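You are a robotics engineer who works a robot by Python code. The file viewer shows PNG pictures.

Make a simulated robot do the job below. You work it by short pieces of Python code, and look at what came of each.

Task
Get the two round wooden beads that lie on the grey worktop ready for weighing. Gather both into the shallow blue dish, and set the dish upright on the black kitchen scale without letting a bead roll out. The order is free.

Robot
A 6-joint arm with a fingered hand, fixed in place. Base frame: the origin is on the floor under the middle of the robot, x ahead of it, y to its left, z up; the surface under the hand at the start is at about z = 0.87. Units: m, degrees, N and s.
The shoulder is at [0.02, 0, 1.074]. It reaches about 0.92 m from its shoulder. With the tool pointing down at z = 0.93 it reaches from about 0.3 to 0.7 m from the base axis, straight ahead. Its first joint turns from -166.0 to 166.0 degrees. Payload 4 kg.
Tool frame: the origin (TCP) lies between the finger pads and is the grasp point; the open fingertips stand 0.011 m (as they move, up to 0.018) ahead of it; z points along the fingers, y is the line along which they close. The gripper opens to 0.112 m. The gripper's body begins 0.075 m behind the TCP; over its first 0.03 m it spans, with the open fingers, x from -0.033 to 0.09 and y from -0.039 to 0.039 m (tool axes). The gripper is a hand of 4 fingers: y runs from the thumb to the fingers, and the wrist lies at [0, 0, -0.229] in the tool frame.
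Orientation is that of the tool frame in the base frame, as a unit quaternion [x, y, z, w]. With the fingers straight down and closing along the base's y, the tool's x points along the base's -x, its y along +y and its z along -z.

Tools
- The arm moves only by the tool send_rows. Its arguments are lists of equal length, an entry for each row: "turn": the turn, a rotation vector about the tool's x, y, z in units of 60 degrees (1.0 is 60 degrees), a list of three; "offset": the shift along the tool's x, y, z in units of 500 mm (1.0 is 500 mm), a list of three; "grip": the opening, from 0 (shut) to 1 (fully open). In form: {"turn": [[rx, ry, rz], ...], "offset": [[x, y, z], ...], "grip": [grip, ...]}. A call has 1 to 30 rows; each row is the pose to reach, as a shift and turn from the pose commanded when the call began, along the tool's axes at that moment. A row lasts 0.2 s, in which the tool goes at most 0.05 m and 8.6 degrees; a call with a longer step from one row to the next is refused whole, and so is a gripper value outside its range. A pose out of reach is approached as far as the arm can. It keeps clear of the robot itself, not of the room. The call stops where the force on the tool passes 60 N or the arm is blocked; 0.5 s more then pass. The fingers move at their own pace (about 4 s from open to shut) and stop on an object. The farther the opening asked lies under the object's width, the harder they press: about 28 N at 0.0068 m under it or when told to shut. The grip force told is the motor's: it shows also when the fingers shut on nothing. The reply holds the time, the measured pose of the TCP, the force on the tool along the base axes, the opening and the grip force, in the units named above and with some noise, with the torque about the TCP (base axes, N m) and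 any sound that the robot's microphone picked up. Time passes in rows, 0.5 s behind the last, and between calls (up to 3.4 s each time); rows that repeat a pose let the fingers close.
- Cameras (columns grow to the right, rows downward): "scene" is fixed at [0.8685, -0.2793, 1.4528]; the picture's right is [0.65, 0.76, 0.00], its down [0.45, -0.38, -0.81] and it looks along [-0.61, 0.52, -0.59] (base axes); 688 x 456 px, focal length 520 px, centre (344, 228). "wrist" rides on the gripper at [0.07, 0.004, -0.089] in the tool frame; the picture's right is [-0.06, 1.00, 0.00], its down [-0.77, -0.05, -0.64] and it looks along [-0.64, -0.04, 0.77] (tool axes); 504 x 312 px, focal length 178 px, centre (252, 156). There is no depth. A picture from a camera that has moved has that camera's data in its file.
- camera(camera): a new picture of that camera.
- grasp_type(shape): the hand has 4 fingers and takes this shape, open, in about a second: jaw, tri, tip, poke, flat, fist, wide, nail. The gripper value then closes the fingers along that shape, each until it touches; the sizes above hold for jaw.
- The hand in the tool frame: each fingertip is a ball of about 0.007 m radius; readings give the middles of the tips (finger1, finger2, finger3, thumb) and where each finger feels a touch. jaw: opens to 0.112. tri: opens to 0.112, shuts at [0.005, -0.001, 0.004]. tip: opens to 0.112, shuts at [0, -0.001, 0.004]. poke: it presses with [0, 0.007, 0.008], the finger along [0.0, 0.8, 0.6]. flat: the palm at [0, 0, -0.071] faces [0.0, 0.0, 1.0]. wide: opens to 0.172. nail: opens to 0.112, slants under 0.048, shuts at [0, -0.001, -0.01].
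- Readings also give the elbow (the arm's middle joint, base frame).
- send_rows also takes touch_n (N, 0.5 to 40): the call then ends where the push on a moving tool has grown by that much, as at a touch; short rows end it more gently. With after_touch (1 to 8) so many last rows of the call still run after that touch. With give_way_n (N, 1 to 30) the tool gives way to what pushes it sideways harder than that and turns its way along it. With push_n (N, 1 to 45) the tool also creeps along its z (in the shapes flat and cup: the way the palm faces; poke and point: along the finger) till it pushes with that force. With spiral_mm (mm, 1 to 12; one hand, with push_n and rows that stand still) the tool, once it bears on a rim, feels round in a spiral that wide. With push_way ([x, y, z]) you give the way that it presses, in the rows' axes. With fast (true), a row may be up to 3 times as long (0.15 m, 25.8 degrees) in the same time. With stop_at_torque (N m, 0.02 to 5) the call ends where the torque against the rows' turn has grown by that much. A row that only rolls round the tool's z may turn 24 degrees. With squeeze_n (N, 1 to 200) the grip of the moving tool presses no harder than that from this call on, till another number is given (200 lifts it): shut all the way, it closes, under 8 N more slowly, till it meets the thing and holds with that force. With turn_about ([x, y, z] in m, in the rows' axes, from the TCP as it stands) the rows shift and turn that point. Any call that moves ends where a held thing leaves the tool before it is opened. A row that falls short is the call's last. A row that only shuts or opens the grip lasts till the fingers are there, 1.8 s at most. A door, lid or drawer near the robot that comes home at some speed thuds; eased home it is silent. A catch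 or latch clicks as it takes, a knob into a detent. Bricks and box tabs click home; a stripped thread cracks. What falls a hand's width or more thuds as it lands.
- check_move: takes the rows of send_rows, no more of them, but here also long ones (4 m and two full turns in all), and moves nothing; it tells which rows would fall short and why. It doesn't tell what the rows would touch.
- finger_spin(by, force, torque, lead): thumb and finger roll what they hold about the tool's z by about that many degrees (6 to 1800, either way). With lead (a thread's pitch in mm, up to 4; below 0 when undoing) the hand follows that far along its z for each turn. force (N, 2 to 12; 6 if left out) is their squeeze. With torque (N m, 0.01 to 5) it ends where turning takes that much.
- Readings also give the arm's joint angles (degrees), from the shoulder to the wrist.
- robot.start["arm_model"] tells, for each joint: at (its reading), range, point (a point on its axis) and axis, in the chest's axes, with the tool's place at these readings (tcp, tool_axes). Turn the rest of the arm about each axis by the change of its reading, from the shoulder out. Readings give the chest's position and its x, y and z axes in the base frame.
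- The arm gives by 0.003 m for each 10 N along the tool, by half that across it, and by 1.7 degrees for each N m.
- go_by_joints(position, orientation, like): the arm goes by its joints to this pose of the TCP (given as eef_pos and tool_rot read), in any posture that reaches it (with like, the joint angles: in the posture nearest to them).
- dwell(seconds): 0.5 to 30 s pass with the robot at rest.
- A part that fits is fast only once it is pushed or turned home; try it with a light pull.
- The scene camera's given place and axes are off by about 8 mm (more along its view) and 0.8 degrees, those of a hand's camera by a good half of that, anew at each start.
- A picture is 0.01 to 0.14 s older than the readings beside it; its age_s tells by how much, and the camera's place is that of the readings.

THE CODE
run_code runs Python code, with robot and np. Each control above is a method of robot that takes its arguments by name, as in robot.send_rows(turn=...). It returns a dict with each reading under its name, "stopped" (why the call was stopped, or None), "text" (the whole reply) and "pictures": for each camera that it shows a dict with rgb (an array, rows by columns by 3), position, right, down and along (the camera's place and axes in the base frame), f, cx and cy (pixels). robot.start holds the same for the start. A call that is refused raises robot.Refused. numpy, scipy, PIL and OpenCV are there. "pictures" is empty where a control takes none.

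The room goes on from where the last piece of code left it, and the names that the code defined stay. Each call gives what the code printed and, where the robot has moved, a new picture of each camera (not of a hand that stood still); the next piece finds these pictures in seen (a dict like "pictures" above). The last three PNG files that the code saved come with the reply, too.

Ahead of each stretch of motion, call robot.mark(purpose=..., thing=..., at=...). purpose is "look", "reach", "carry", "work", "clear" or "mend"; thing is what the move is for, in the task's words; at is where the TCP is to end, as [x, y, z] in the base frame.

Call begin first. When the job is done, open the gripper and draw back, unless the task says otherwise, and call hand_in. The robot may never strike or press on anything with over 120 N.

Request:
begin()

```text
The code runs in /workdir/runs/start0.
t: 0.0
eef_pos: [0.3235, 0.3054, 1.1273]
tool_rot: [0.0, 1.0, 0.0, 0.0]
wrist_force: [1.2, -0.4, -0.3]
moment: [0.02, 0.01, -0.01]
finger_gap: 0.1118
grip_force: 0.0
shape: jaw
fingertips: [[0.02, 0.0617, 0.0048], [-0.0001, 0.0618, 0.0047], [-0.0194, 0.0621, 0.0047], [0.0001, -0.0641, 0.0023]]
joint angles: [-45.2, 15.3, 0.0, 97.7, 0.0, 67.1, -44.8]
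elbow: [0.1198, 0.0958, 1.4386]
chest position: [0.0008, -0.0001, 1.0746]
chest axes: [[1.0, 0.0, 0.0], [0.0, 1.0, 0.0], [0.0, 0.0, 1.0]]
at 0 s; pictures: scene, wrist
```

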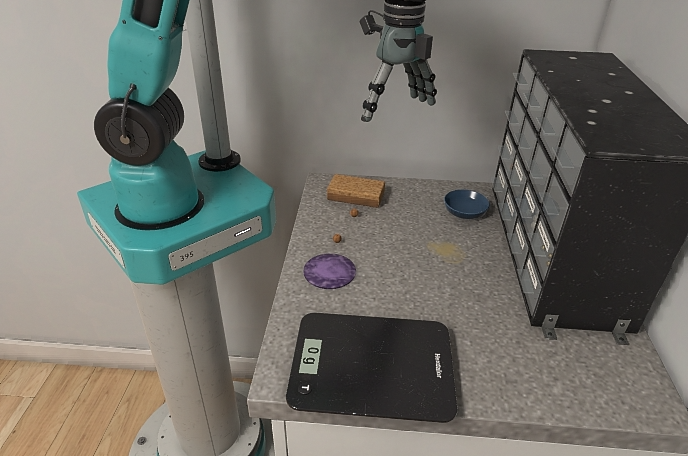

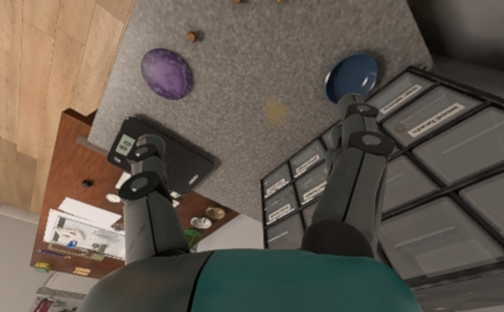

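```python
from PIL import Image
import cv2
st=robot.start
print(st.keys())
print({k:v for k,v in st.items() if k not in('pictures','text')})
for n,p in st['pictures'].items():
    print(n,{k:v for k,v in p.items() if k!='rgb'})
def crop(p,box,s,name):
    im=Image.fromarray(np.asarray(p['rgb']).astype(np.uint8)).crop(box)
    im=im.resize((im.width*s,im.height*s),Image.BICUBIC); im.save(name)
S0=st['pictures']['scene'];W0=st['pictures']['wrist']
crop(S0,(290,160,510,300),5,'a.png')
crop(S0,(260,290,480,440),5,'b.png')
crop(W0,(0,0,504,312),3,'c.png')
```

```text
dict_keys(['stopped', 'text', 't', 'eef_pos', 'tool_rot', 'wrist_force', 'moment', 'finger_gap', 'grip_force', 'shape', 'fingertips', 'joint angles', 'elbow', 'chest position', 'chest axes', 'pictures', 'arm_model'])
{'stopped': None, 't': 0.0, 'eef_pos': [0.3235, 0.3054, 1.1273], 'tool_rot': [0.0, 1.0, 0.0, 0.0], 'wrist_force': [1.2, -0.4, -0.3], 'moment': [0.02, 0.01, -0.01], 'finger_gap': 0.1118, 'grip_force': 0.0, 'shape': 'jaw', 'fingertips': [[0.02, 0.0617, 0.0048], [-0.0001, 0.0618, 0.0047], [-0.0194, 0.0621, 0.0047], [0.0001, -0.0641, 0.0023]], 'joint angles': [-45.2, 15.3, 0.0, 97.7, 0.0, 67.1, -44.8], 'elbow': [0.1198, 0.0958, 1.4386], 'chest position': [0.0008, -0.0001, 1.0746], 'chest axes': [[1.0, 0.0, 0.0], [0.0, 1.0, 0.0], [0.0, 0.0, 1.0]], 'arm_model': {'at': [-45.18, 15.26, 0.0, 97.67, -0.01, 67.06, -44.81], 'range': [[-164.0, 164.0], [-84.0, 118.0], [0.0, 0.0], [2.0, 147.0], [-84.0, 84.0], [-115.0, 115.0], [-172.0, 172.0]], 'point': [[0.02, 0.0, -0.1647], [0.02, 0.0, 0.0], [0.0416, 0.0218, 0.1124], [0.1174, 0.098, 0.365], [0.273, 0.2546, 0.312], [0.3234, 0.3053, 0.2818], [0.3234, 0.3053, 0.2118]], 'axis': [[0.0, 0.0, -1.0], [-0.7094, 0.7048, 0.0], [0.0, 0.0, 0.0], [-0.7094, 0.7048, 0.0], [-0.2747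, -0.2764, -0.9209], [-0.7094, 0.7048, 0.0], [0.0, 0.0, -1.0]], 'slides': [False, False, False, False, False, False, False], 'tcp': [0.3234, 0.3053, 0.053], 'tool_axes': [[-1.0, 0.0, 0.0], [0.0, 1.0, 0.0], [0.0, 0.0, -1.0]]}}
scene {'position': array([ 0.8685, -0.2793,  1.4528]), 'right': array([0.6491, 0.7607, 0.    ]), 'down': array([ 0.4507, -0.3846, -0.8056]), 'along': array([-0.6128,  0.5229, -0.5925]), 'f': 520.0, 'cx': 344.0, 'cy': 228.0, 'age_s': 0.026}
wrist {'position': array([0.2526, 0.3105, 1.2169]), 'right': array([6.470e-02, 9.979e-01, 6.000e-04]), 'down': array([ 0.7654, -0.05  ,  0.6415]), 'along': array([ 0.6402, -0.041 , -0.7671]), 'f': 178.1, 'cx': 252.0, 'cy': 156.0, 'age_s': 0.019}
at 0 s; pictures: a.png, b.png, c.png
```

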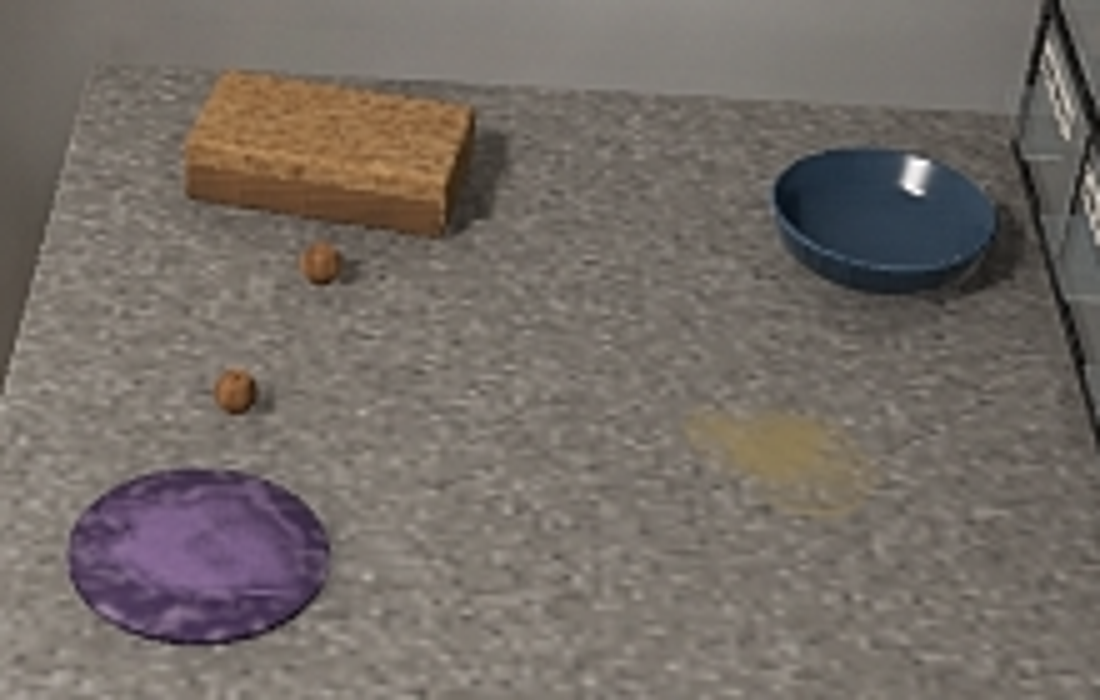

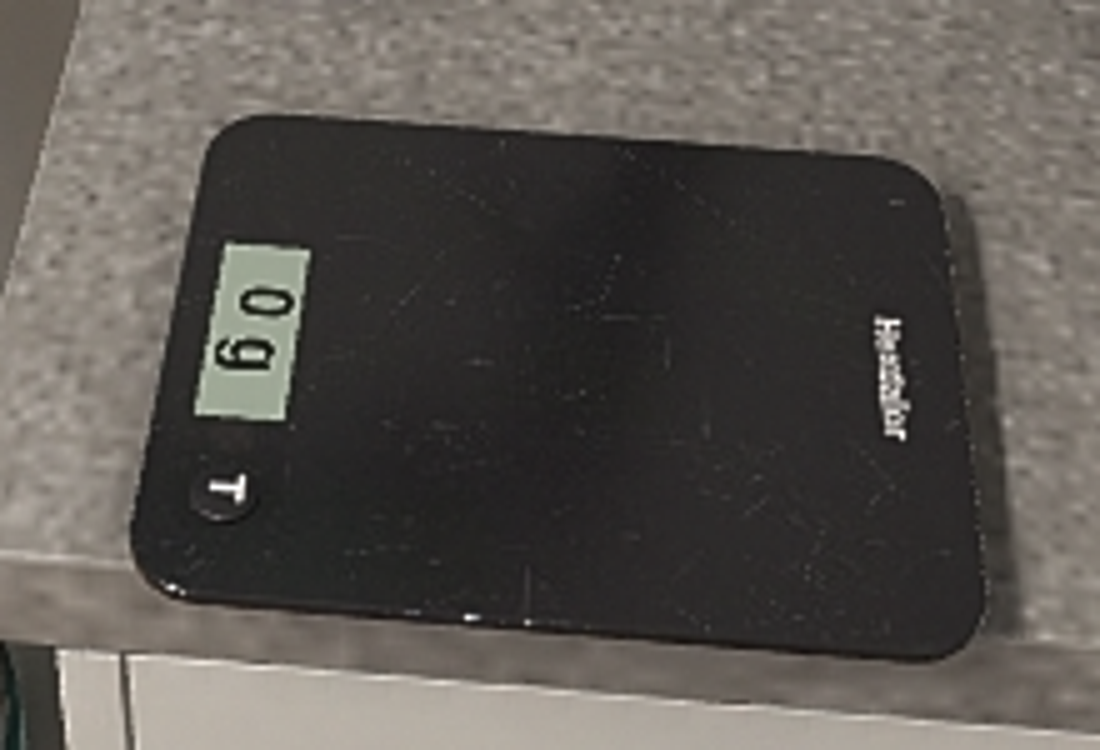

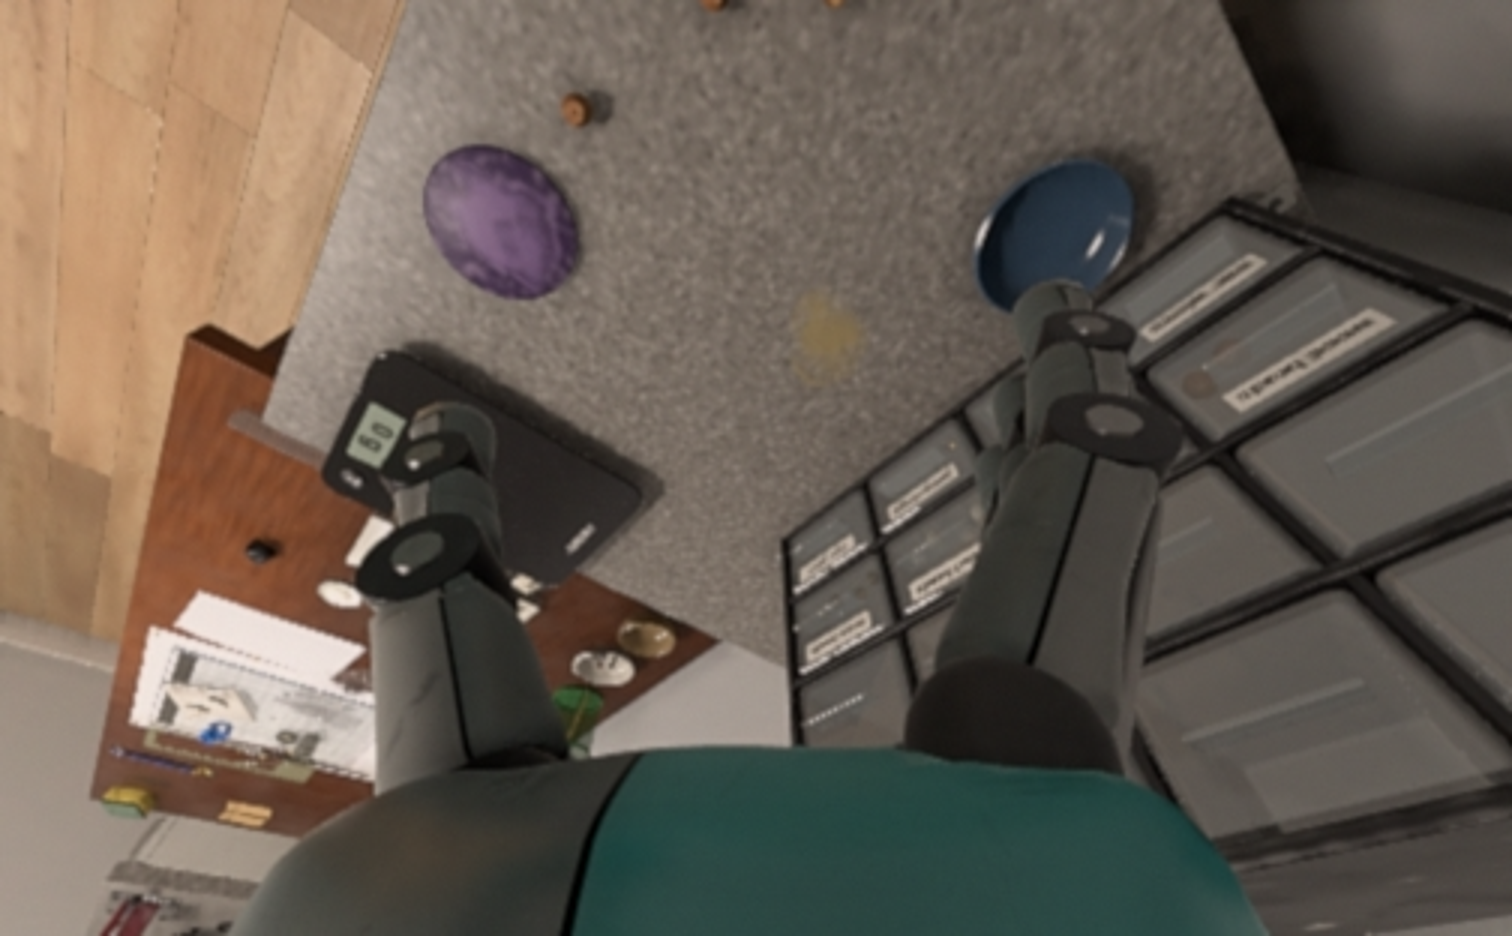

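```python
from scipy.spatial.transform import Rotation as Rot
np.set_printoptions(precision=4,suppress=True)
def ray(p,u,v):
    d=np.array(p['along'])+np.array(p['right'])*(u-p['cx'])/p['f']+np.array(p['down'])*(v-p['cy'])/p['f']
    return np.array(p['position']),d/np.linalg.norm(d)
def onz(p,u,v,z):
    o,d=ray(p,u,v);return o+d*(z-o[2])/d[2]
def proj(p,X):
    d=np.array(X)-np.array(p['position']);z=d@np.array(p['along'])
    return np.stack([p['cx']+p['f']*(d@np.array(p['right']))/z,p['cy']+p['f']*(d@np.array(p['down']))/z],-1)
def tri(obs):
    A=np.zeros((3,3));b=np.zeros(3);R=[]
    for p,u,v in obs:
        o,d=ray(p,u,v);M=np.eye(3)-np.outer(d,d);A+=M;b+=M@o;R.append((o,M))
    X=np.linalg.solve(A,b);return X,[round(float(np.linalg.norm(M@(X-o))),4) for o,M in R]
sa=lambda x,y:(290+x/5,160+y/5)
sb=lambda x,y:(260+x/5,290+y/5)
w=lambda x,y:(x/3,y/3)
for n,s_,w_ in [('bead1',sa(236,391),w(575,109)),('bead2',sa(321,263),w(714,-4)),('coaster',sa(199,555),w(503,223)),('stain',sa(785,455),w(828,335)),('disp',sb(252,332),w(376,436)),('T',sb(226,490),w(352,480)),('logo',sb(890,378),w(581,539)),('dish',sa(885,209),w(1055,240))]:
    print(n,tri([(S0,*s_),(W0,*w_)]),onz(S0,*s_,.87),onz(W0,*w_,.87))
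for n,uv in dict(tl=(308,173),tr=(494,183),bl=(249,399),br=(688,432),cabfl=(532,326),cabfar=(494,190),cabr=(640,333)).items(): print(n,onz(S0,*uv,.87))
for uv in [sb(215,110),sb(940,160),sb(995,665),sb(120,595)]: print(onz(S0,*uv,.89))
for uv in [sa(188,197),sa(443,237),sa(474,150)]: print('block',onz(S0,*uv,.87))
Rt=Rot.from_quat(st['tool_rot']).as_matrix()
for t in st['fingertips']:
    X=np.array(st['eef_pos'])+Rt@np.array(t);print(proj(S0,X),proj(W0,X))
crop(S0,(340,0,460,130),8,'a.png')
crop(S0,(430,30,688,350),4,'b.png')
```

```text
bead1 (array([0.2813, 0.2082, 0.8677]), [0.0023, 0.0023]) [0.2817 0.2049 0.87  ] [0.2827 0.2105 0.87  ]
bead2 (array([0.2395, 0.2884, 0.8673]), [0.0034, 0.0034]) [0.2398 0.2836 0.87  ] [0.2419 0.2909 0.87  ]
coaster (array([0.3378, 0.1443, 0.861 ]), [0.0023, 0.0023]) [0.3439 0.1366 0.87  ] [0.3371 0.1502 0.87  ]
stain (array([0.4284, 0.3488, 0.8559]), [0.0037, 0.0037]) [0.4377 0.3299 0.87  ] [0.4242 0.3501 0.87  ]
disp (array([ 0.4789, -0.0037,  0.8813]), [0.0034, 0.0034]) [ 0.4683 -0.0004  0.87  ] [ 0.4886 -0.0113  0.87  ]
T (array([ 0.5184, -0.0426,  0.8856]), [0.0032, 0.0032]) [ 0.5061 -0.0381  0.87  ] [ 0.5329 -0.0564  0.87  ]
logo (array([0.6038, 0.1224, 0.8803]), [0.0052, 0.0052]) [0.5964 0.1248 0.87  ] [0.6192 0.12   0.87  ]
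dish (array([0.3644, 0.4827, 0.8755]), [0.0047, 0.0047]) [0.3596 0.4833 0.87  ] [0.3692 0.4901 0.87  ]
tl [0.0581 0.3077 0.87  ]
tr [0.3506 0.5854 0.87  ]
bl [ 0.4721 -0.1043  0.87  ]
br [0.8643 0.2821 0.87  ]
cabfl [0.6389 0.2887 0.87  ]
cabfar [0.3678 0.5621 0.87  ]
cabr [0.751  0.3985 0.87  ]
[0.4081 0.0328 0.89  ]
[0.5624 0.1824 0.89  ]
[0.6796 0.0648 0.89  ]
[ 0.5263 -0.0851  0.89  ]
block [0.1689 0.2736 0.87  ]
block [0.2578 0.3328 0.87  ]
block [0.2189 0.3877 0.87  ]
[417.8541  87.8493] [355.5815 113.6279]
[426.7684  91.2166] [346.2704 142.1412]
[435.6463  94.5661] [339.3233 164.0433]
[371.4109 109.8856] [155.1465 154.0435]
at 0 s; pictures: a.png, b.png
```

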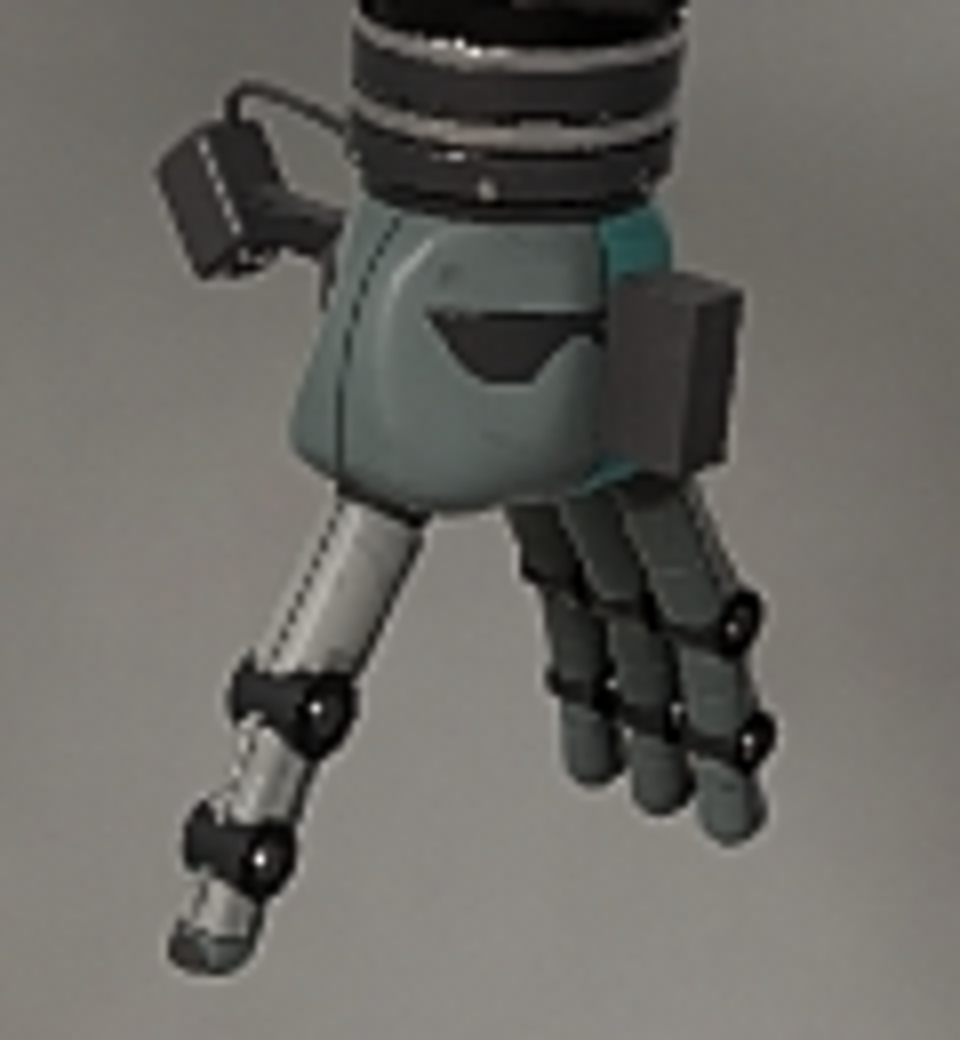

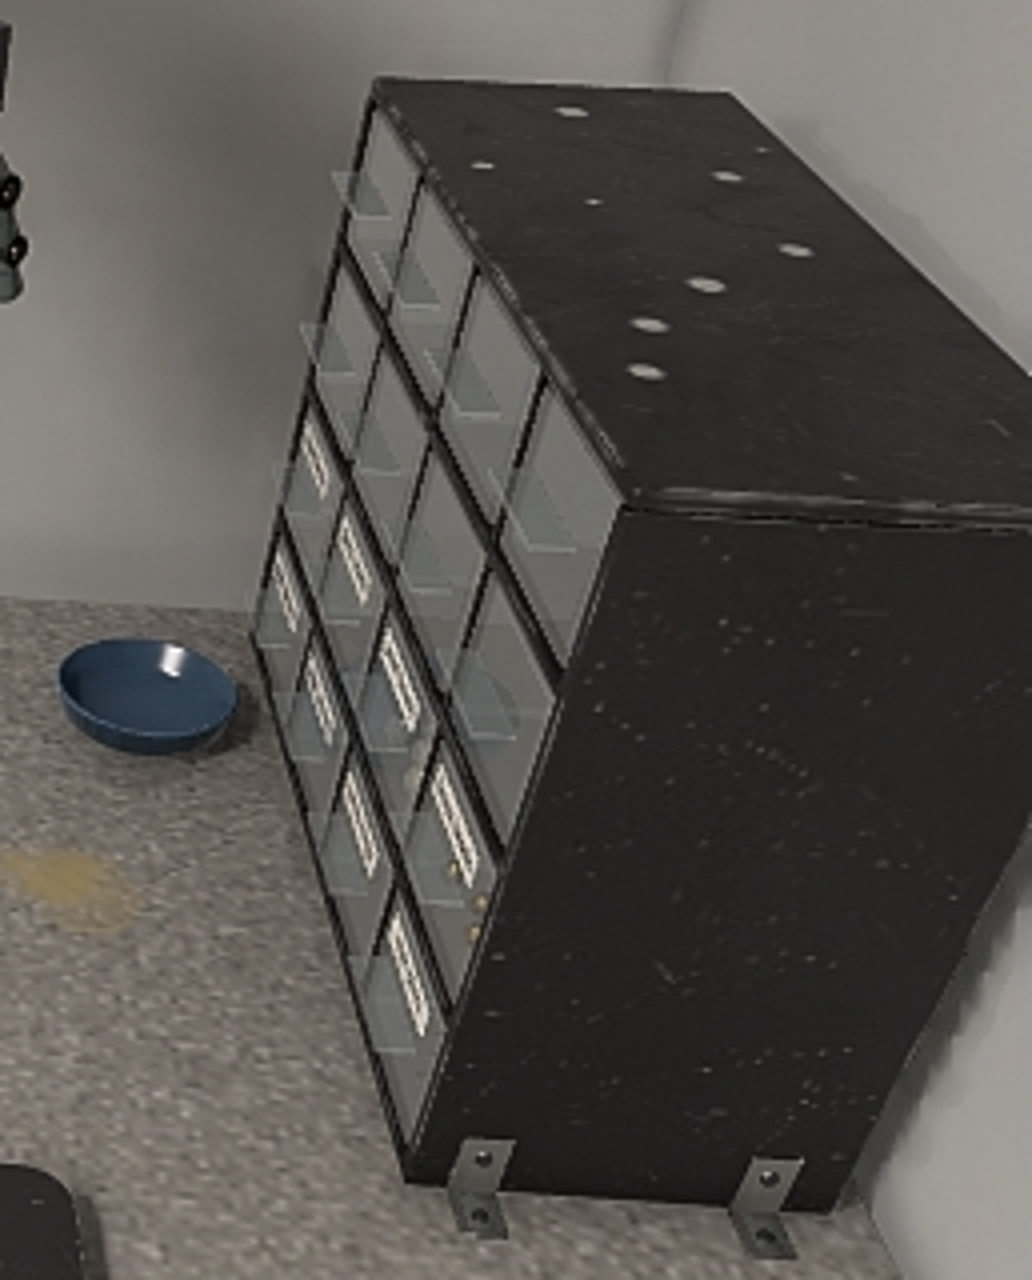

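```python
def avg(cam,n=4):
    ps=[robot.camera(camera=cam)['pictures'][cam] for i in range(n)]
    p=dict(ps[-1]);p['rgb']=np.mean([np.asarray(q['rgb'],float) for q in ps],0)
    for k in('position','right','down','along'):p[k]=np.mean([q[k] for q in ps],0)
    return p
SA=avg('scene');WA=avg('wrist')
def gcrop(p,box,s,name,step=10,pts=None,gain=1.0):
    a=np.clip(np.asarray(p['rgb'],float)*gain,0,255).astype(np.uint8)
    im=Image.fromarray(a).crop(box)
    im=np.array(im.resize((im.width*s,im.height*s),Image.BICUBIC))
    for x in range((box[0]//step+1)*step,box[2],step):
        X=(x-box[0])*s;cv2.line(im,(X,0),(X,8),(255,255,0),1);cv2.putText(im,str(x),(X-12,20),0,.4,(255,255,0),1)
    for y in range((box[1]//step+1)*step,box[3],step):
        Y=(y-box[1])*s;cv2.line(im,(0,Y),(8,Y),(255,255,0),1);cv2.putText(im,str(y),(10,Y+4),0,.4,(255,255,0),1)
    if pts is not None:
        for u,v in pts: cv2.circle(im,(int(round((u-box[0])*s)),int(round((v-box[1])*s))),1,(255,0,0),-1)
    Image.fromarray(im).save(name)
gcrop(SA,(435,150,575,340),7,'a.png',gain=1.4)
gcrop(WA,(250,40,504,260),5,'b.png',gain=1.4)
gcrop(WA,(80,20,240,210),7,'c.png',gain=1.3)
print(onz(S0,0,358,0),onz(S0,255,378,0))
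```

```text
[-0.8325 -0.4193  0.    ] [-0.1775  0.2169  0.    ]
at 0 s; pictures: a.png, b.png, c.png
```

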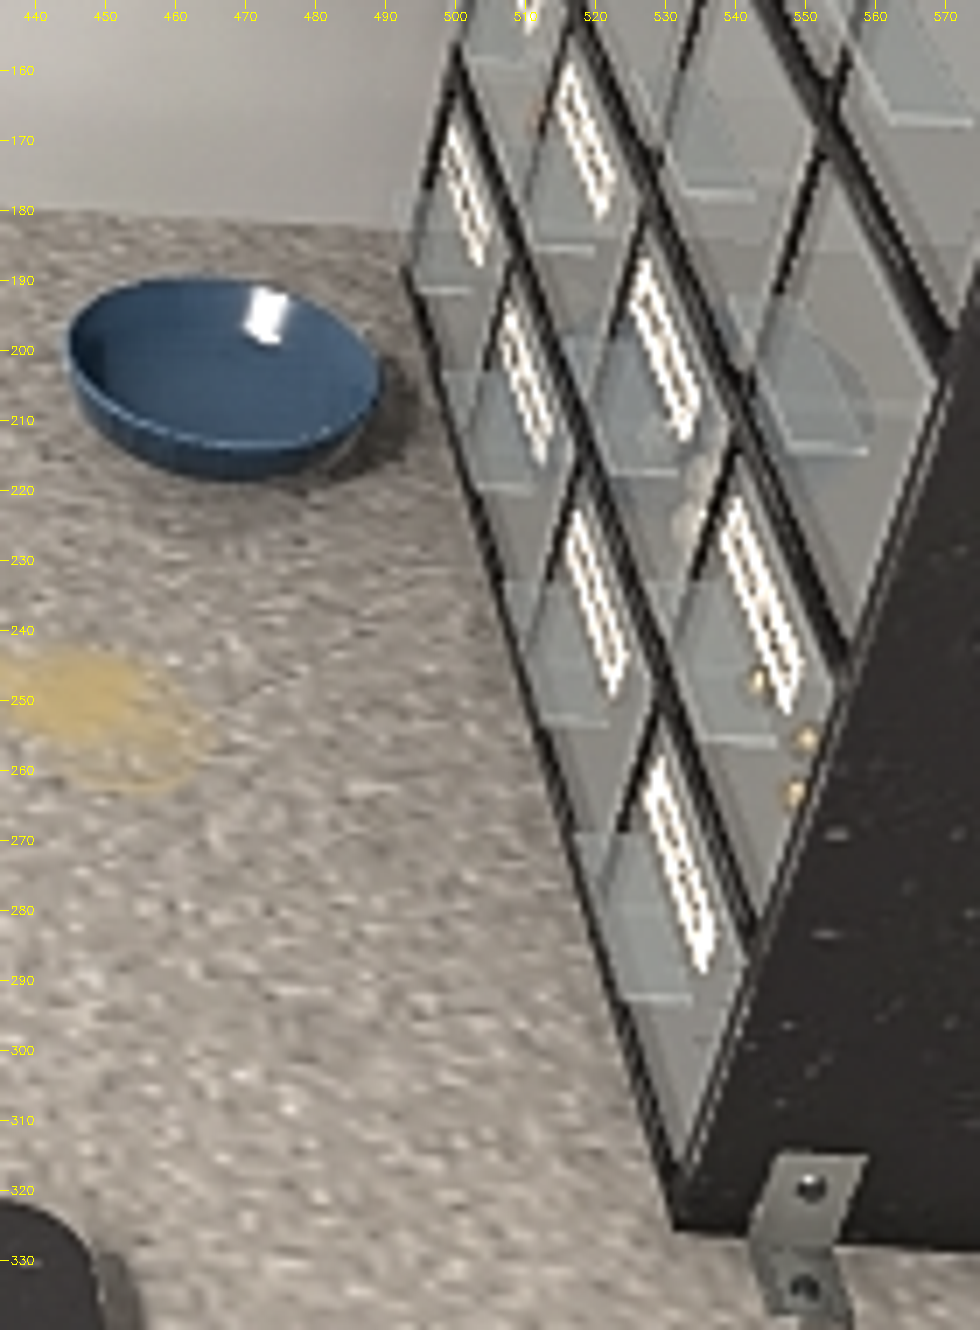

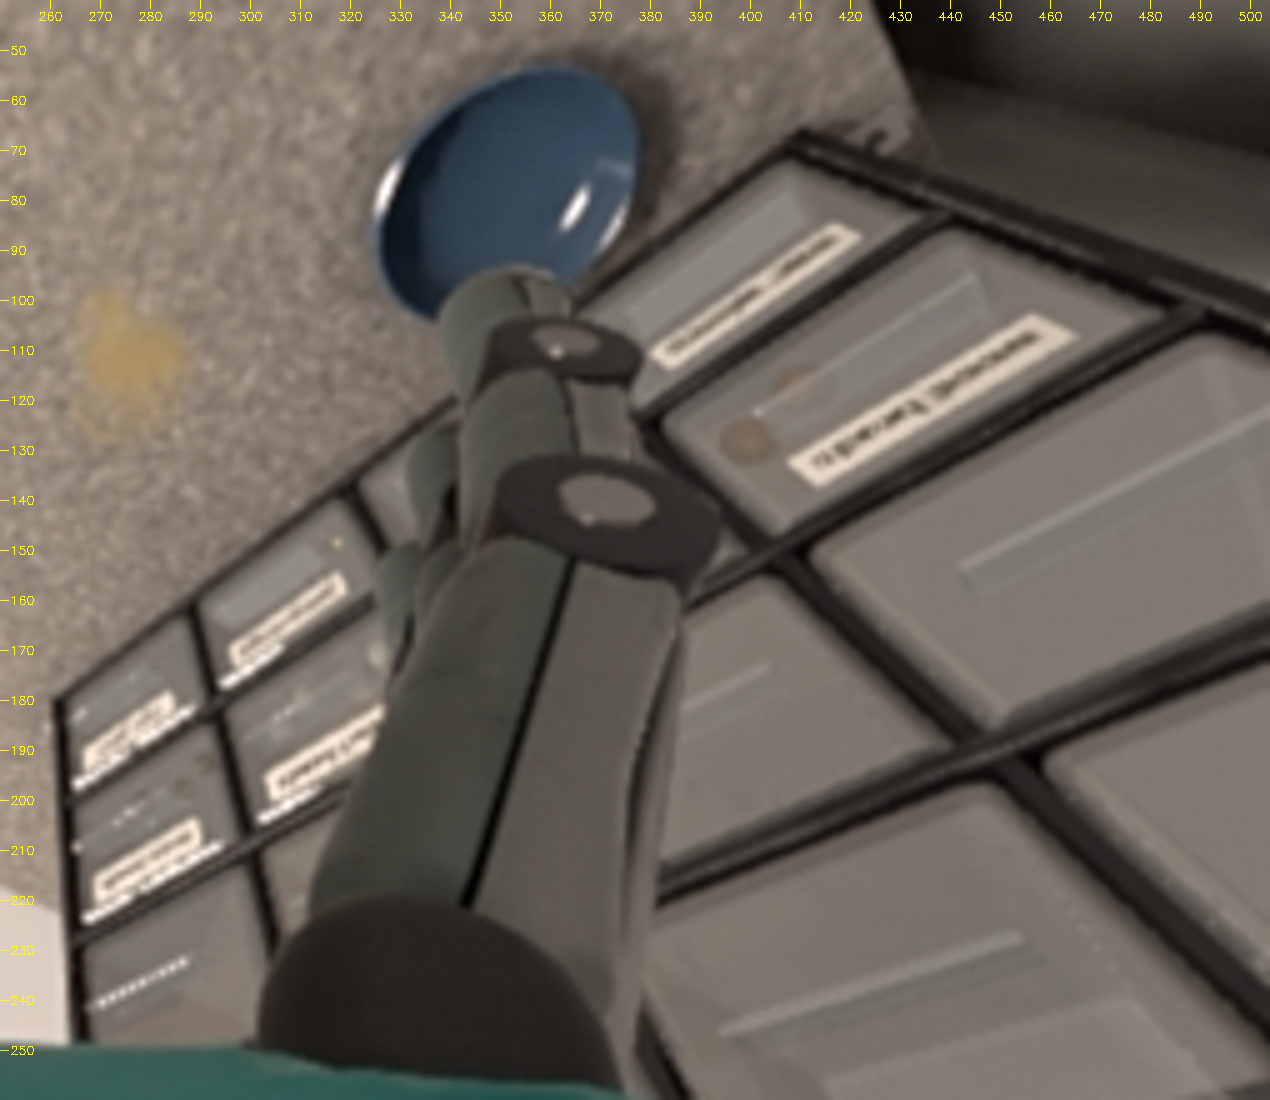

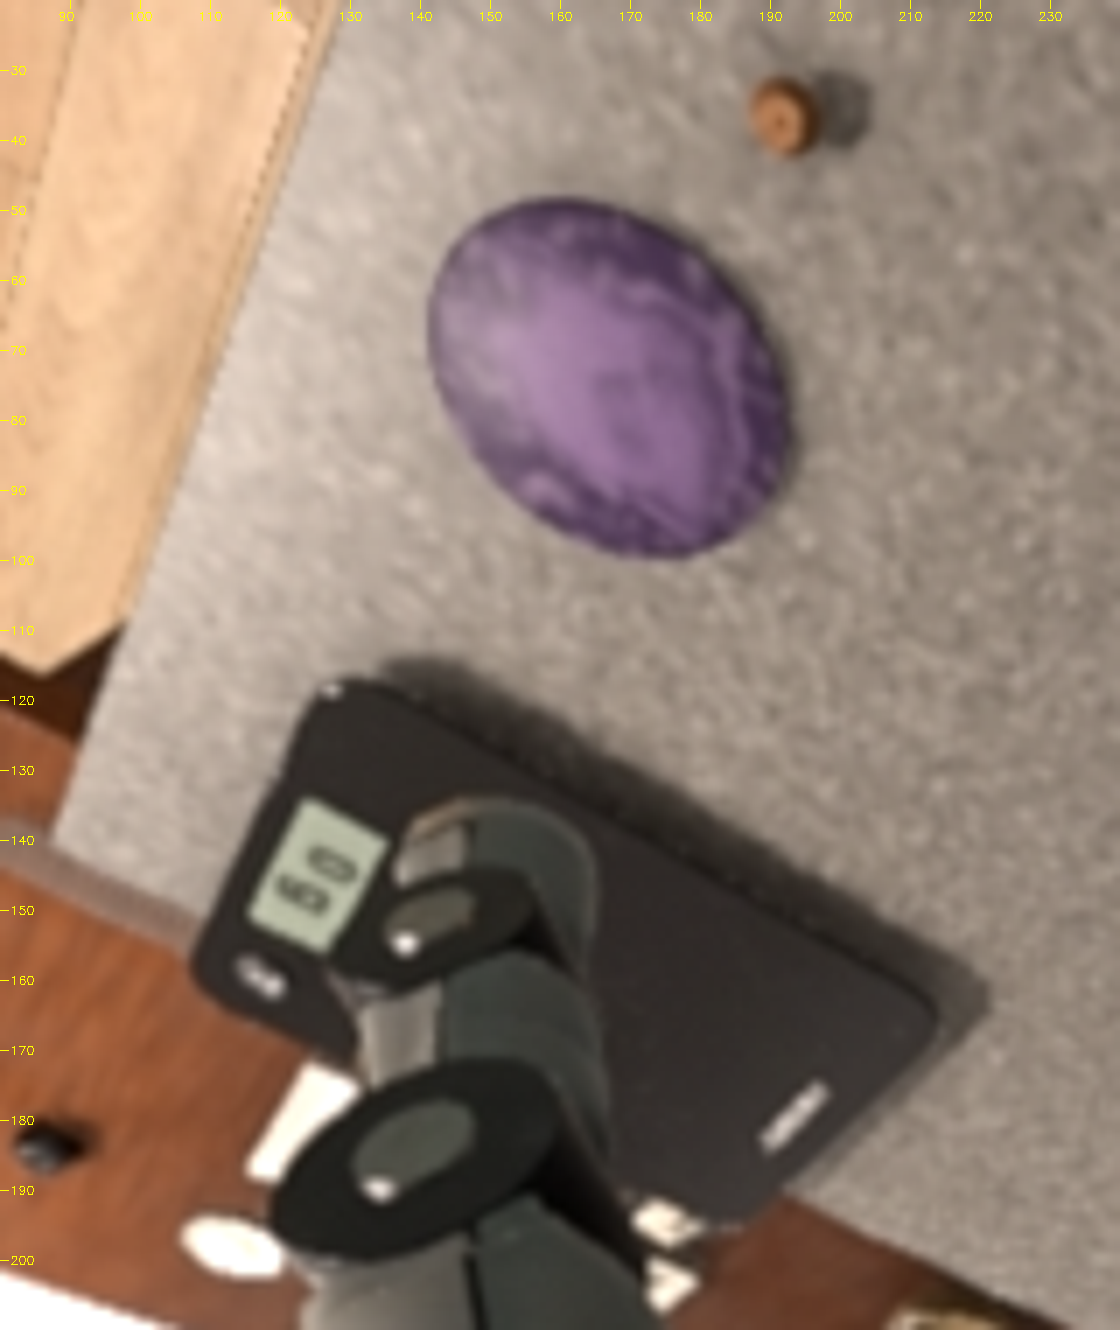

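```python
from scipy.optimize import least_squares
A=np.array([1,1,0])/2**.5;B=np.array([-1,1,0])/2**.5;Z=np.array([0,0,1.])
def ab(X):X=np.array(X);return np.array([X@A,X@B,X[2]])
def xyz(a,b,z):return a*A+b*B+z*Z
def corr(p,e):
    M=np.stack([p['right'],p['down'],p['along']],1)
    U,_,Vt=np.linalg.svd(M);M=U@Vt
    M2=M@Rot.from_rotvec(e[3:6]).as_matrix()
    q=dict(p);q['position']=np.array(p['position'])+M@e[:3];q['right'],q['down'],q['along']=M2.T
    return q
fa=lambda x,y:(435+x/7,150+y/7)
fb=lambda x,y:(250+x/5,40+y/5)
fc=lambda x,y:(80+x/7,20+y/7)
fk=lambda x,y:(430+x/4,30+y/4)
PICS={'S':SA,'W0':WA}
# name: (zgroup, {pic:uv})
F={'bead1':(('t',.008),{'S':sa(236,391),'W0':fc(784,117)}),
 'stain':(('t',0),{'S':sa(785,455),'W0':fb(130,358)}),
 'd1':(('s',0),{'S':sb(226,243),'W0':fc(305,797)}),
 'd2':(('s',0),{'S':sb(311,250),'W0':fc(391,839)}),
 'd3':(('s',0),{'S':sb(285,421),'W0':fc(324,955)}),
 'd4':(('s',0),{'S':sb(194,414),'W0':fc(245,914)}),
 'logo':(('s',0),{'S':sb(890,378),'W0':fc(795,1117)}),
 'tc':(('t',0),{'S':(248.5,399.5),'W0':fc(52,843)}),
 'c00':(('t',0),{'S':fa(673,1230),'W0':fb(52,698)}),
 'c40':(('t',0),{'S':fa(402,270),'W0':fb(800,127)}),
 'c11':(None,{'S':fa(662,695),'W0':fb(215,709)}),
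 'c12':(None,{'S':fa(741,413),'W0':fb(250,850)}),
 'c32':(None,{'S':fk(348,483),'W0':fb(783,555)}),
 'c33':(None,{'S':fk(386,332),'W0':fb(1000,755)}),
 'l41':(None,{'S':fa(467,195),'W0':fb(755,297)}),
 'l42':(None,{'S':fk(316,458),'W0':fb(928,402)}),
}
rimS=[fa(*q) for q in [(66,350),(80,315),(120,289),(190,276),(260,282),(320,305),(365,340),(382,380),(365,415),(310,441),(240,449),(170,438),(110,412),(76,380)]]
rimW=[fb(*q) for q in [(372,230),(385,175),(425,120),(480,80),(545,64),(600,77),(632,115),(640,160),(630,210),(605,258),(580,283),(430,321),(395,295),(377,262)]]
coS=[sa(*q) for q in [(68,552),(90,505),(140,477),(200,468),(260,477),(310,508),(330,550),(310,600),(260,630),(200,640),(130,629),(85,595)]]
coW=[fc(*q) for q in [(427,320),(445,255),(495,210),(560,197),(640,212),(720,265),(775,340),(795,425),(778,495),(730,543),(665,560),(580,540),(500,480),(445,400)]]
CIRC={'dish':{'S':rimS,'W0':rimW},'coaster':{'S':coS,'W0':coW}}
tips0=[np.array(st['eef_pos'])+Rt@np.array(t) for t in st['fingertips']]
KNOWN=[('S',tips0[0],(414,94.2),.7),('S',tips0[1],(422.5,97.8),.7),('S',tips0[2],(431.5,101.5),.7),('S',tips0[3],(366.3,116.8),.7),
       ('W0',tips0[0],fb(505,328),2),('W0',tips0[3],fc(497,890),2)]
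def solve(zt0=.87,zts=.008):
    names=list(F);cn=list(CIRC)
    x0=[np.zeros(12),[.87,.888]]
    for n in names:x0.append(tri([(PICS[k],*uv) for k,uv in F[n][1].items()])[0])
    x0.append([.37,.475,.89,.045]);x0.append([.34,.145,.873,.045])
    x0=np.concatenate(x0)
    def res(x):
        C={k:corr(p,x[:6] if k[0]=='S' else x[6:12]) for k,p in PICS.items()}
        r=[x[:3]/np.array([.006,.006,.01]),x[3:6]/np.radians(.6),x[6:9]/.004,x[9:12]/np.radians(.4),[(x[12]-zt0)/zts]]
        for i,n in enumerate(names):
            X=x[14+3*i:17+3*i];g,o=F[n]
            for k,uv in o.items():r.append((proj(C[k],X)-uv)/(1.5 if n=='stain' else .6))
            if g:r.append([(X[2]-g[1]-x[12 if g[0]=='t' else 13])/.0007])
        j=14+3*len(names)
        for i,n in enumerate(cn):
            c=x[j+4*i:j+4*i+4]
            for k,uvs in CIRC[n].items():
                for uv in uvs:
                    P=onz(C[k],*uv,c[2]);r.append([(np.linalg.norm(P-c[:3])-c[3])/(np.linalg.norm(P-C[k]['position'])/C[k]['f']*.7)])
            if n=='coaster':r.append([(c[2]-x[12]-.004)/.002])
        for k,X,uv,s in KNOWN:r.append((proj(C[k],X)-uv)/s)
        return np.concatenate(r)
    s=least_squares(res,x0,loss='soft_l1',x_scale=.01);x=s.x
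    sd=np.sqrt(np.diag(np.linalg.inv(s.jac.T@s.jac)))
    print('cost',s.cost,len(s.fun),'eS',x[:3],np.degrees(x[3:6]),'eW',x[6:9],np.degrees(x[9:12]),'zt,zs',x[12:14],sd[12:14])
    out={}
    for i,n in enumerate(names):out[n]=x[14+3*i:17+3*i];print(n,out[n],ab(out[n]),sd[14+3*i:17+3*i])
    j=14+3*len(names)
    for i,n in enumerate(cn):out[n]=x[j+4*i:j+4*i+4];print(n,out[n],ab(out[n][:3]),sd[j+4*i:j+4*i+4])
    return x[:6],x[6:12],x[12],x[13],out
eS,eW,zt,zs,OUT=solve()
Sc=corr(SA,eS);Wc=corr(WA,eW)
print('bead2',onz(Sc,*sa(321,263),zt+.008))
for uv in [sb(215,110),sb(940,160),sb(995,665),sb(120,595)]: print('scale',ab(onz(Sc,*uv,zs)))
for uv in [sa(188,197),sa(443,237)]: print('block',ab(onz(Sc,*uv,zt)))
def ona(p,u,v,a):
    o,d=ray(p,u,v);return o+d*(a-o@A)/(d@A)
def onb(p,u,v,b):
    o,d=ray(p,u,v);return o+d*(b-o@B)/(d@B)
af=ab(OUT['c33'])[0]
print('top',ab(ona(Sc,*fk(377,79),af)),ab(ona(Sc,*fk(630,490),af)))
h=ab(ona(Sc,*fk(390,217),af));print('handle',h,ab(onb(Sc,*fk(350,215),h[1])))
h=ab(ona(Sc,*fa(472,291),af));print('handle',h,ab(onb(Sc,*fa(420,289),h[1])))
print('wall',ab(onz(Sc,0,358,0)),ab(onz(Sc,255,378,0)))
```

```text
cost 18.079065559335383 154 eS [ 0.0059 -0.0117 -0.0026] [-0.1639  0.2204 -0.657 ] eW [0.0024 0.0047 0.0013] [ 0.408  -0.0489  0.1522] zt,zs [0.869  0.8877] [0.0026 0.0026]
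bead1 [0.2846 0.2152 0.8771] [ 0.3535 -0.0491  0.8771] [0.0018 0.0016 0.0026]
stain [0.4302 0.3532 0.8689] [ 0.554  -0.0545  0.8689] [0.0033 0.003  0.0027]
d1 [0.4481 0.0195 0.8877] [ 0.3306 -0.303   0.8877] [0.0027 0.0028 0.0026]
d2 [0.4657 0.0373 0.8874] [ 0.3557 -0.3029  0.8874] [0.0027 0.0027 0.0027]
d3 [ 0.509  -0.0062  0.888 ] [ 0.3555 -0.3643  0.888 ] [0.0031 0.003  0.0027]
d4 [ 0.491  -0.0236  0.8878] [ 0.3305 -0.3639  0.8878] [0.0031 0.0032 0.0027]
logo [0.6033 0.1311 0.8875] [ 0.5193 -0.3339  0.8875] [0.0031 0.0025 0.0027]
tc [ 0.4709 -0.0922  0.8689] [ 0.2678 -0.3982  0.8689] [0.0033 0.0036 0.0027]
c00 [0.6358 0.3124 0.8689] [ 0.6705 -0.2287  0.8689] [0.003  0.0026 0.0027]
c40 [0.3542 0.5915 0.869 ] [0.6687 0.1678 0.869 ] [0.0021 0.0033 0.0027]
c11 [0.5671 0.3849 0.9408] [ 0.6732 -0.1288  0.9408] [0.0026 0.0027 0.0027]
c12 [0.5655 0.3862 1.0177] [ 0.673  -0.1268  1.0177] [0.0023 0.002  0.0019]
c32 [0.4287 0.5237 1.0167] [0.6734 0.0672 1.0167] [0.002  0.0027 0.0024]
c33 [0.4292 0.524  1.0898] [0.674  0.067  1.0898] [0.0017 0.0023 0.0015]
l41 [0.3911 0.5556 0.9274] [0.6694 0.1163 0.9274] [0.0018 0.0029 0.0025]
l42 [0.3909 0.5549 1.0014] [0.6688 0.116  1.0014] [0.0017 0.0027 0.002 ]
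dish [0.3685 0.4823 0.8901 0.045 ] [0.6016 0.0805 0.8901] [0.0016 0.0022 0.0025 0.0005]
coaster [0.3411 0.1526 0.8727 0.0452] [ 0.3491 -0.1333  0.8727] [0.0018 0.0018 0.0025 0.0005]
bead2 [0.2415 0.2948 0.877 ]
scale [ 0.3199 -0.2508  0.8877]
scale [ 0.5394 -0.2509  0.8877]
scale [ 0.5399 -0.4208  0.8877]
scale [ 0.3206 -0.4208  0.8877]
block [0.3204 0.0916 0.869 ]
block [0.4268 0.0726 0.869 ]
top [0.674  0.1729 1.165 ] [ 0.674  -0.2208  1.165 ]
handle [0.674  0.1017 1.1273] [0.6567 0.1017 1.1275]
handle [0.674  0.1055 0.9021] [0.6593 0.1055 0.9018]
wall [-0.8611  0.2852  0.    ] [0.0453 0.2833 0.    ]
at 0 s; pictures: none, as the robot has not moved
```

```python
from scipy.interpolate import splprep,splev
from scipy.special import comb
CMD={'p':np.array(st['eef_pos']),'R':Rot.from_quat(st['tool_rot']),'g':1.0}
def orient(yaw,lean=0):
    return Rot.from_euler('z',yaw,degrees=True)*Rot.from_euler('y',-lean,degrees=True)*Rot.from_quat([0,1,0,0])
def plan(p,R=None,g=None,ctrl=(),v=.16,wv=28,n=None,rfrac=1.,gfrac=1.,rstart=0.):
    R=CMD['R'] if R is None else R; g=CMD['g'] if g is None else g
    P=np.array([CMD['p'],*ctrl,p],float);m=len(P)-1
    t=np.linspace(0,1,400)[:,None]
    C=sum(comb(m,i)*t**i*(1-t)**(m-i)*P[i] for i in range(m+1))
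    L=np.r_[0,np.cumsum(np.linalg.norm(np.diff(C,axis=0),axis=1))+1e-9*np.arange(1,400)]
    rv=(CMD['R'].inv()*R).as_rotvec()
    if n is None:n=int(min(30,max(3,np.ceil(L[-1]/v/.2),np.ceil(np.degrees(np.linalg.norm(rv))/wv/.2/(rfrac-rstart)))))
    ease=lambda u:(1-np.cos(np.pi*np.clip(u,0,1)))/2
    out=[]
    for i in range(1,n+1):
        u=i/n;s=ease(u)*L[-1]
        out.append((np.array([np.interp(s,L,C[:,k]) for k in range(3)]),CMD['R']*Rot.from_rotvec(rv*ease((u-rstart)/(rfrac-rstart))),CMD['g']+(g-CMD['g'])*min(1,u/gfrac)))
    return out
def rows(path):
    Ri=CMD['R'].inv()
    return dict(turn=[(np.degrees((Ri*R).as_rotvec())/60).tolist() for p,R,g in path],offset=[(Ri.apply(p-CMD['p'])/.5).tolist() for p,R,g in path],grip=[float(np.clip(g,0,1)) for p,R,g in path])
def run(path,**kw):
    r=robot.send_rows(**rows(path),**kw)
    CMD['p'],CMD['R'],CMD['g']=path[-1]
    if r['stopped'] or 'push_n' in kw:
        CMD['p']=np.array(r['eef_pos']);CMD['R']=Rot.from_quat(r['tool_rot'])
    print(r['text']);return r
Rd=orient(45,10);print(Rd.as_matrix())
dish=OUT['dish'][:3].copy()
pre=np.array([dish[0],dish[1],.890])-Rd.apply([0,0,.065])
path=plan(pre,Rd,ctrl=[pre-Rd.apply([0,0,.09])],rfrac=.85,v=.11)
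hp=np.array([[x,y,z] for x in(-.033,.033) for y in(-.072,.069) for z in(-.116,.011)])
print([round(float(((p+R.apply(hp))@A).max()),3) for p,R,g in path])
c=robot.check_move(**rows(path));print(c['text'])
```

```text
[[-0.6964 -0.7071  0.1228]
 [-0.6964  0.7071  0.1228]
 [-0.1736  0.     -0.9848]]
[0.519, 0.527, 0.539, 0.553, 0.568, 0.583, 0.597, 0.608, 0.616, 0.621, 0.624, 0.625]
every row is in reach
fingertips at the last pose, as now bent (base frame): [[0.304, 0.505, 0.946], [0.317, 0.519, 0.949], [0.33, 0.532, 0.952], [0.406, 0.429, 0.951]]
at 0 s; pictures: scene, wrist
```

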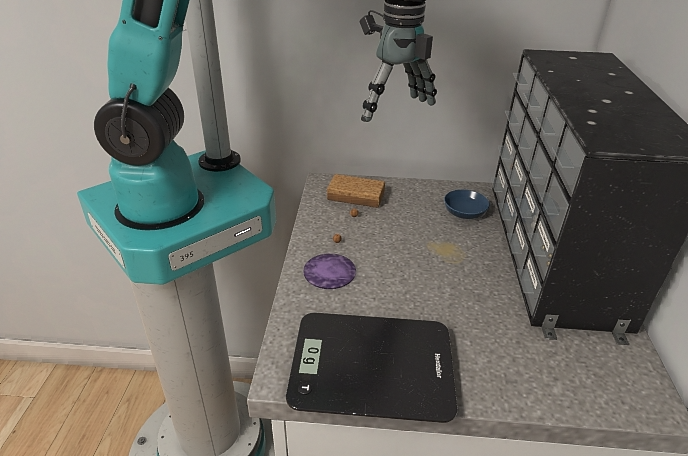

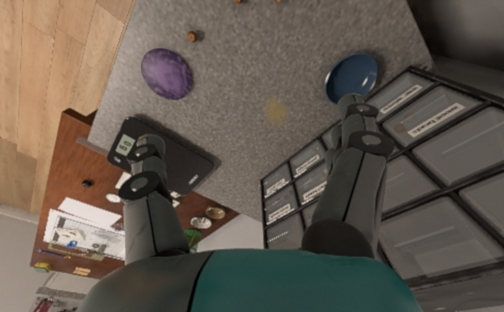

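```python
robot.mark(purpose="reach",thing="shallow blue dish",at=[float(dish[0]),float(dish[1]),.890])
r=run(path)
S1=avg('scene',3);W1=avg('wrist',3);r1=r
th=np.linspace(0,2*np.pi,40)
circ=lambda c,rad:np.array(c[:3])+rad*np.stack([np.cos(th),np.sin(th),0*th],1)
tipsw=lambda r:np.array(r['eef_pos'])+Rot.from_quat(r['tool_rot']).apply(r['fingertips'])
gcrop(W1,(120,20,390,200),5,'a.png',gain=1.3,pts=proj(corr(W1,eW),np.r_[circ(dish,.045),tipsw(r)]))
gcrop(S1,(410,90,530,230),8,'b.png',gain=1.3,pts=proj(corr(S1,eS),tipsw(r)))
```

```text
t: 2.9
eef_pos: [0.3604, 0.4736, 0.9549]
tool_rot: [-0.381, 0.92, 0.033, 0.08]
wrist_force: [-0.6, 0.5, -0.4]
moment: [0.01, 0.01, 0.03]
finger_gap: 0.1118
grip_force: 0.0
shape: jaw
fingertips: [[0.02, 0.0617, 0.0048], [-0.0001, 0.0618, 0.0047], [-0.0194, 0.0621, 0.0047], [0.0001, -0.0641, 0.0023]]
joint angles: [-55.3, 41.6, 0.0, 87.1, 2.4, 41.5, -81.5]
elbow: [0.181, 0.2329, 1.3395]
joints allow a turn about the tool's z of: [250.0, -90.0]
chest position: [0.0008, -0.0001, 1.0746]
chest axes: [[1.0, 0.0, 0.0], [0.0, 1.0, 0.0], [0.0, 0.0, 1.0]]
at 3 s; pictures: scene, wrist, a.png, b.png
```

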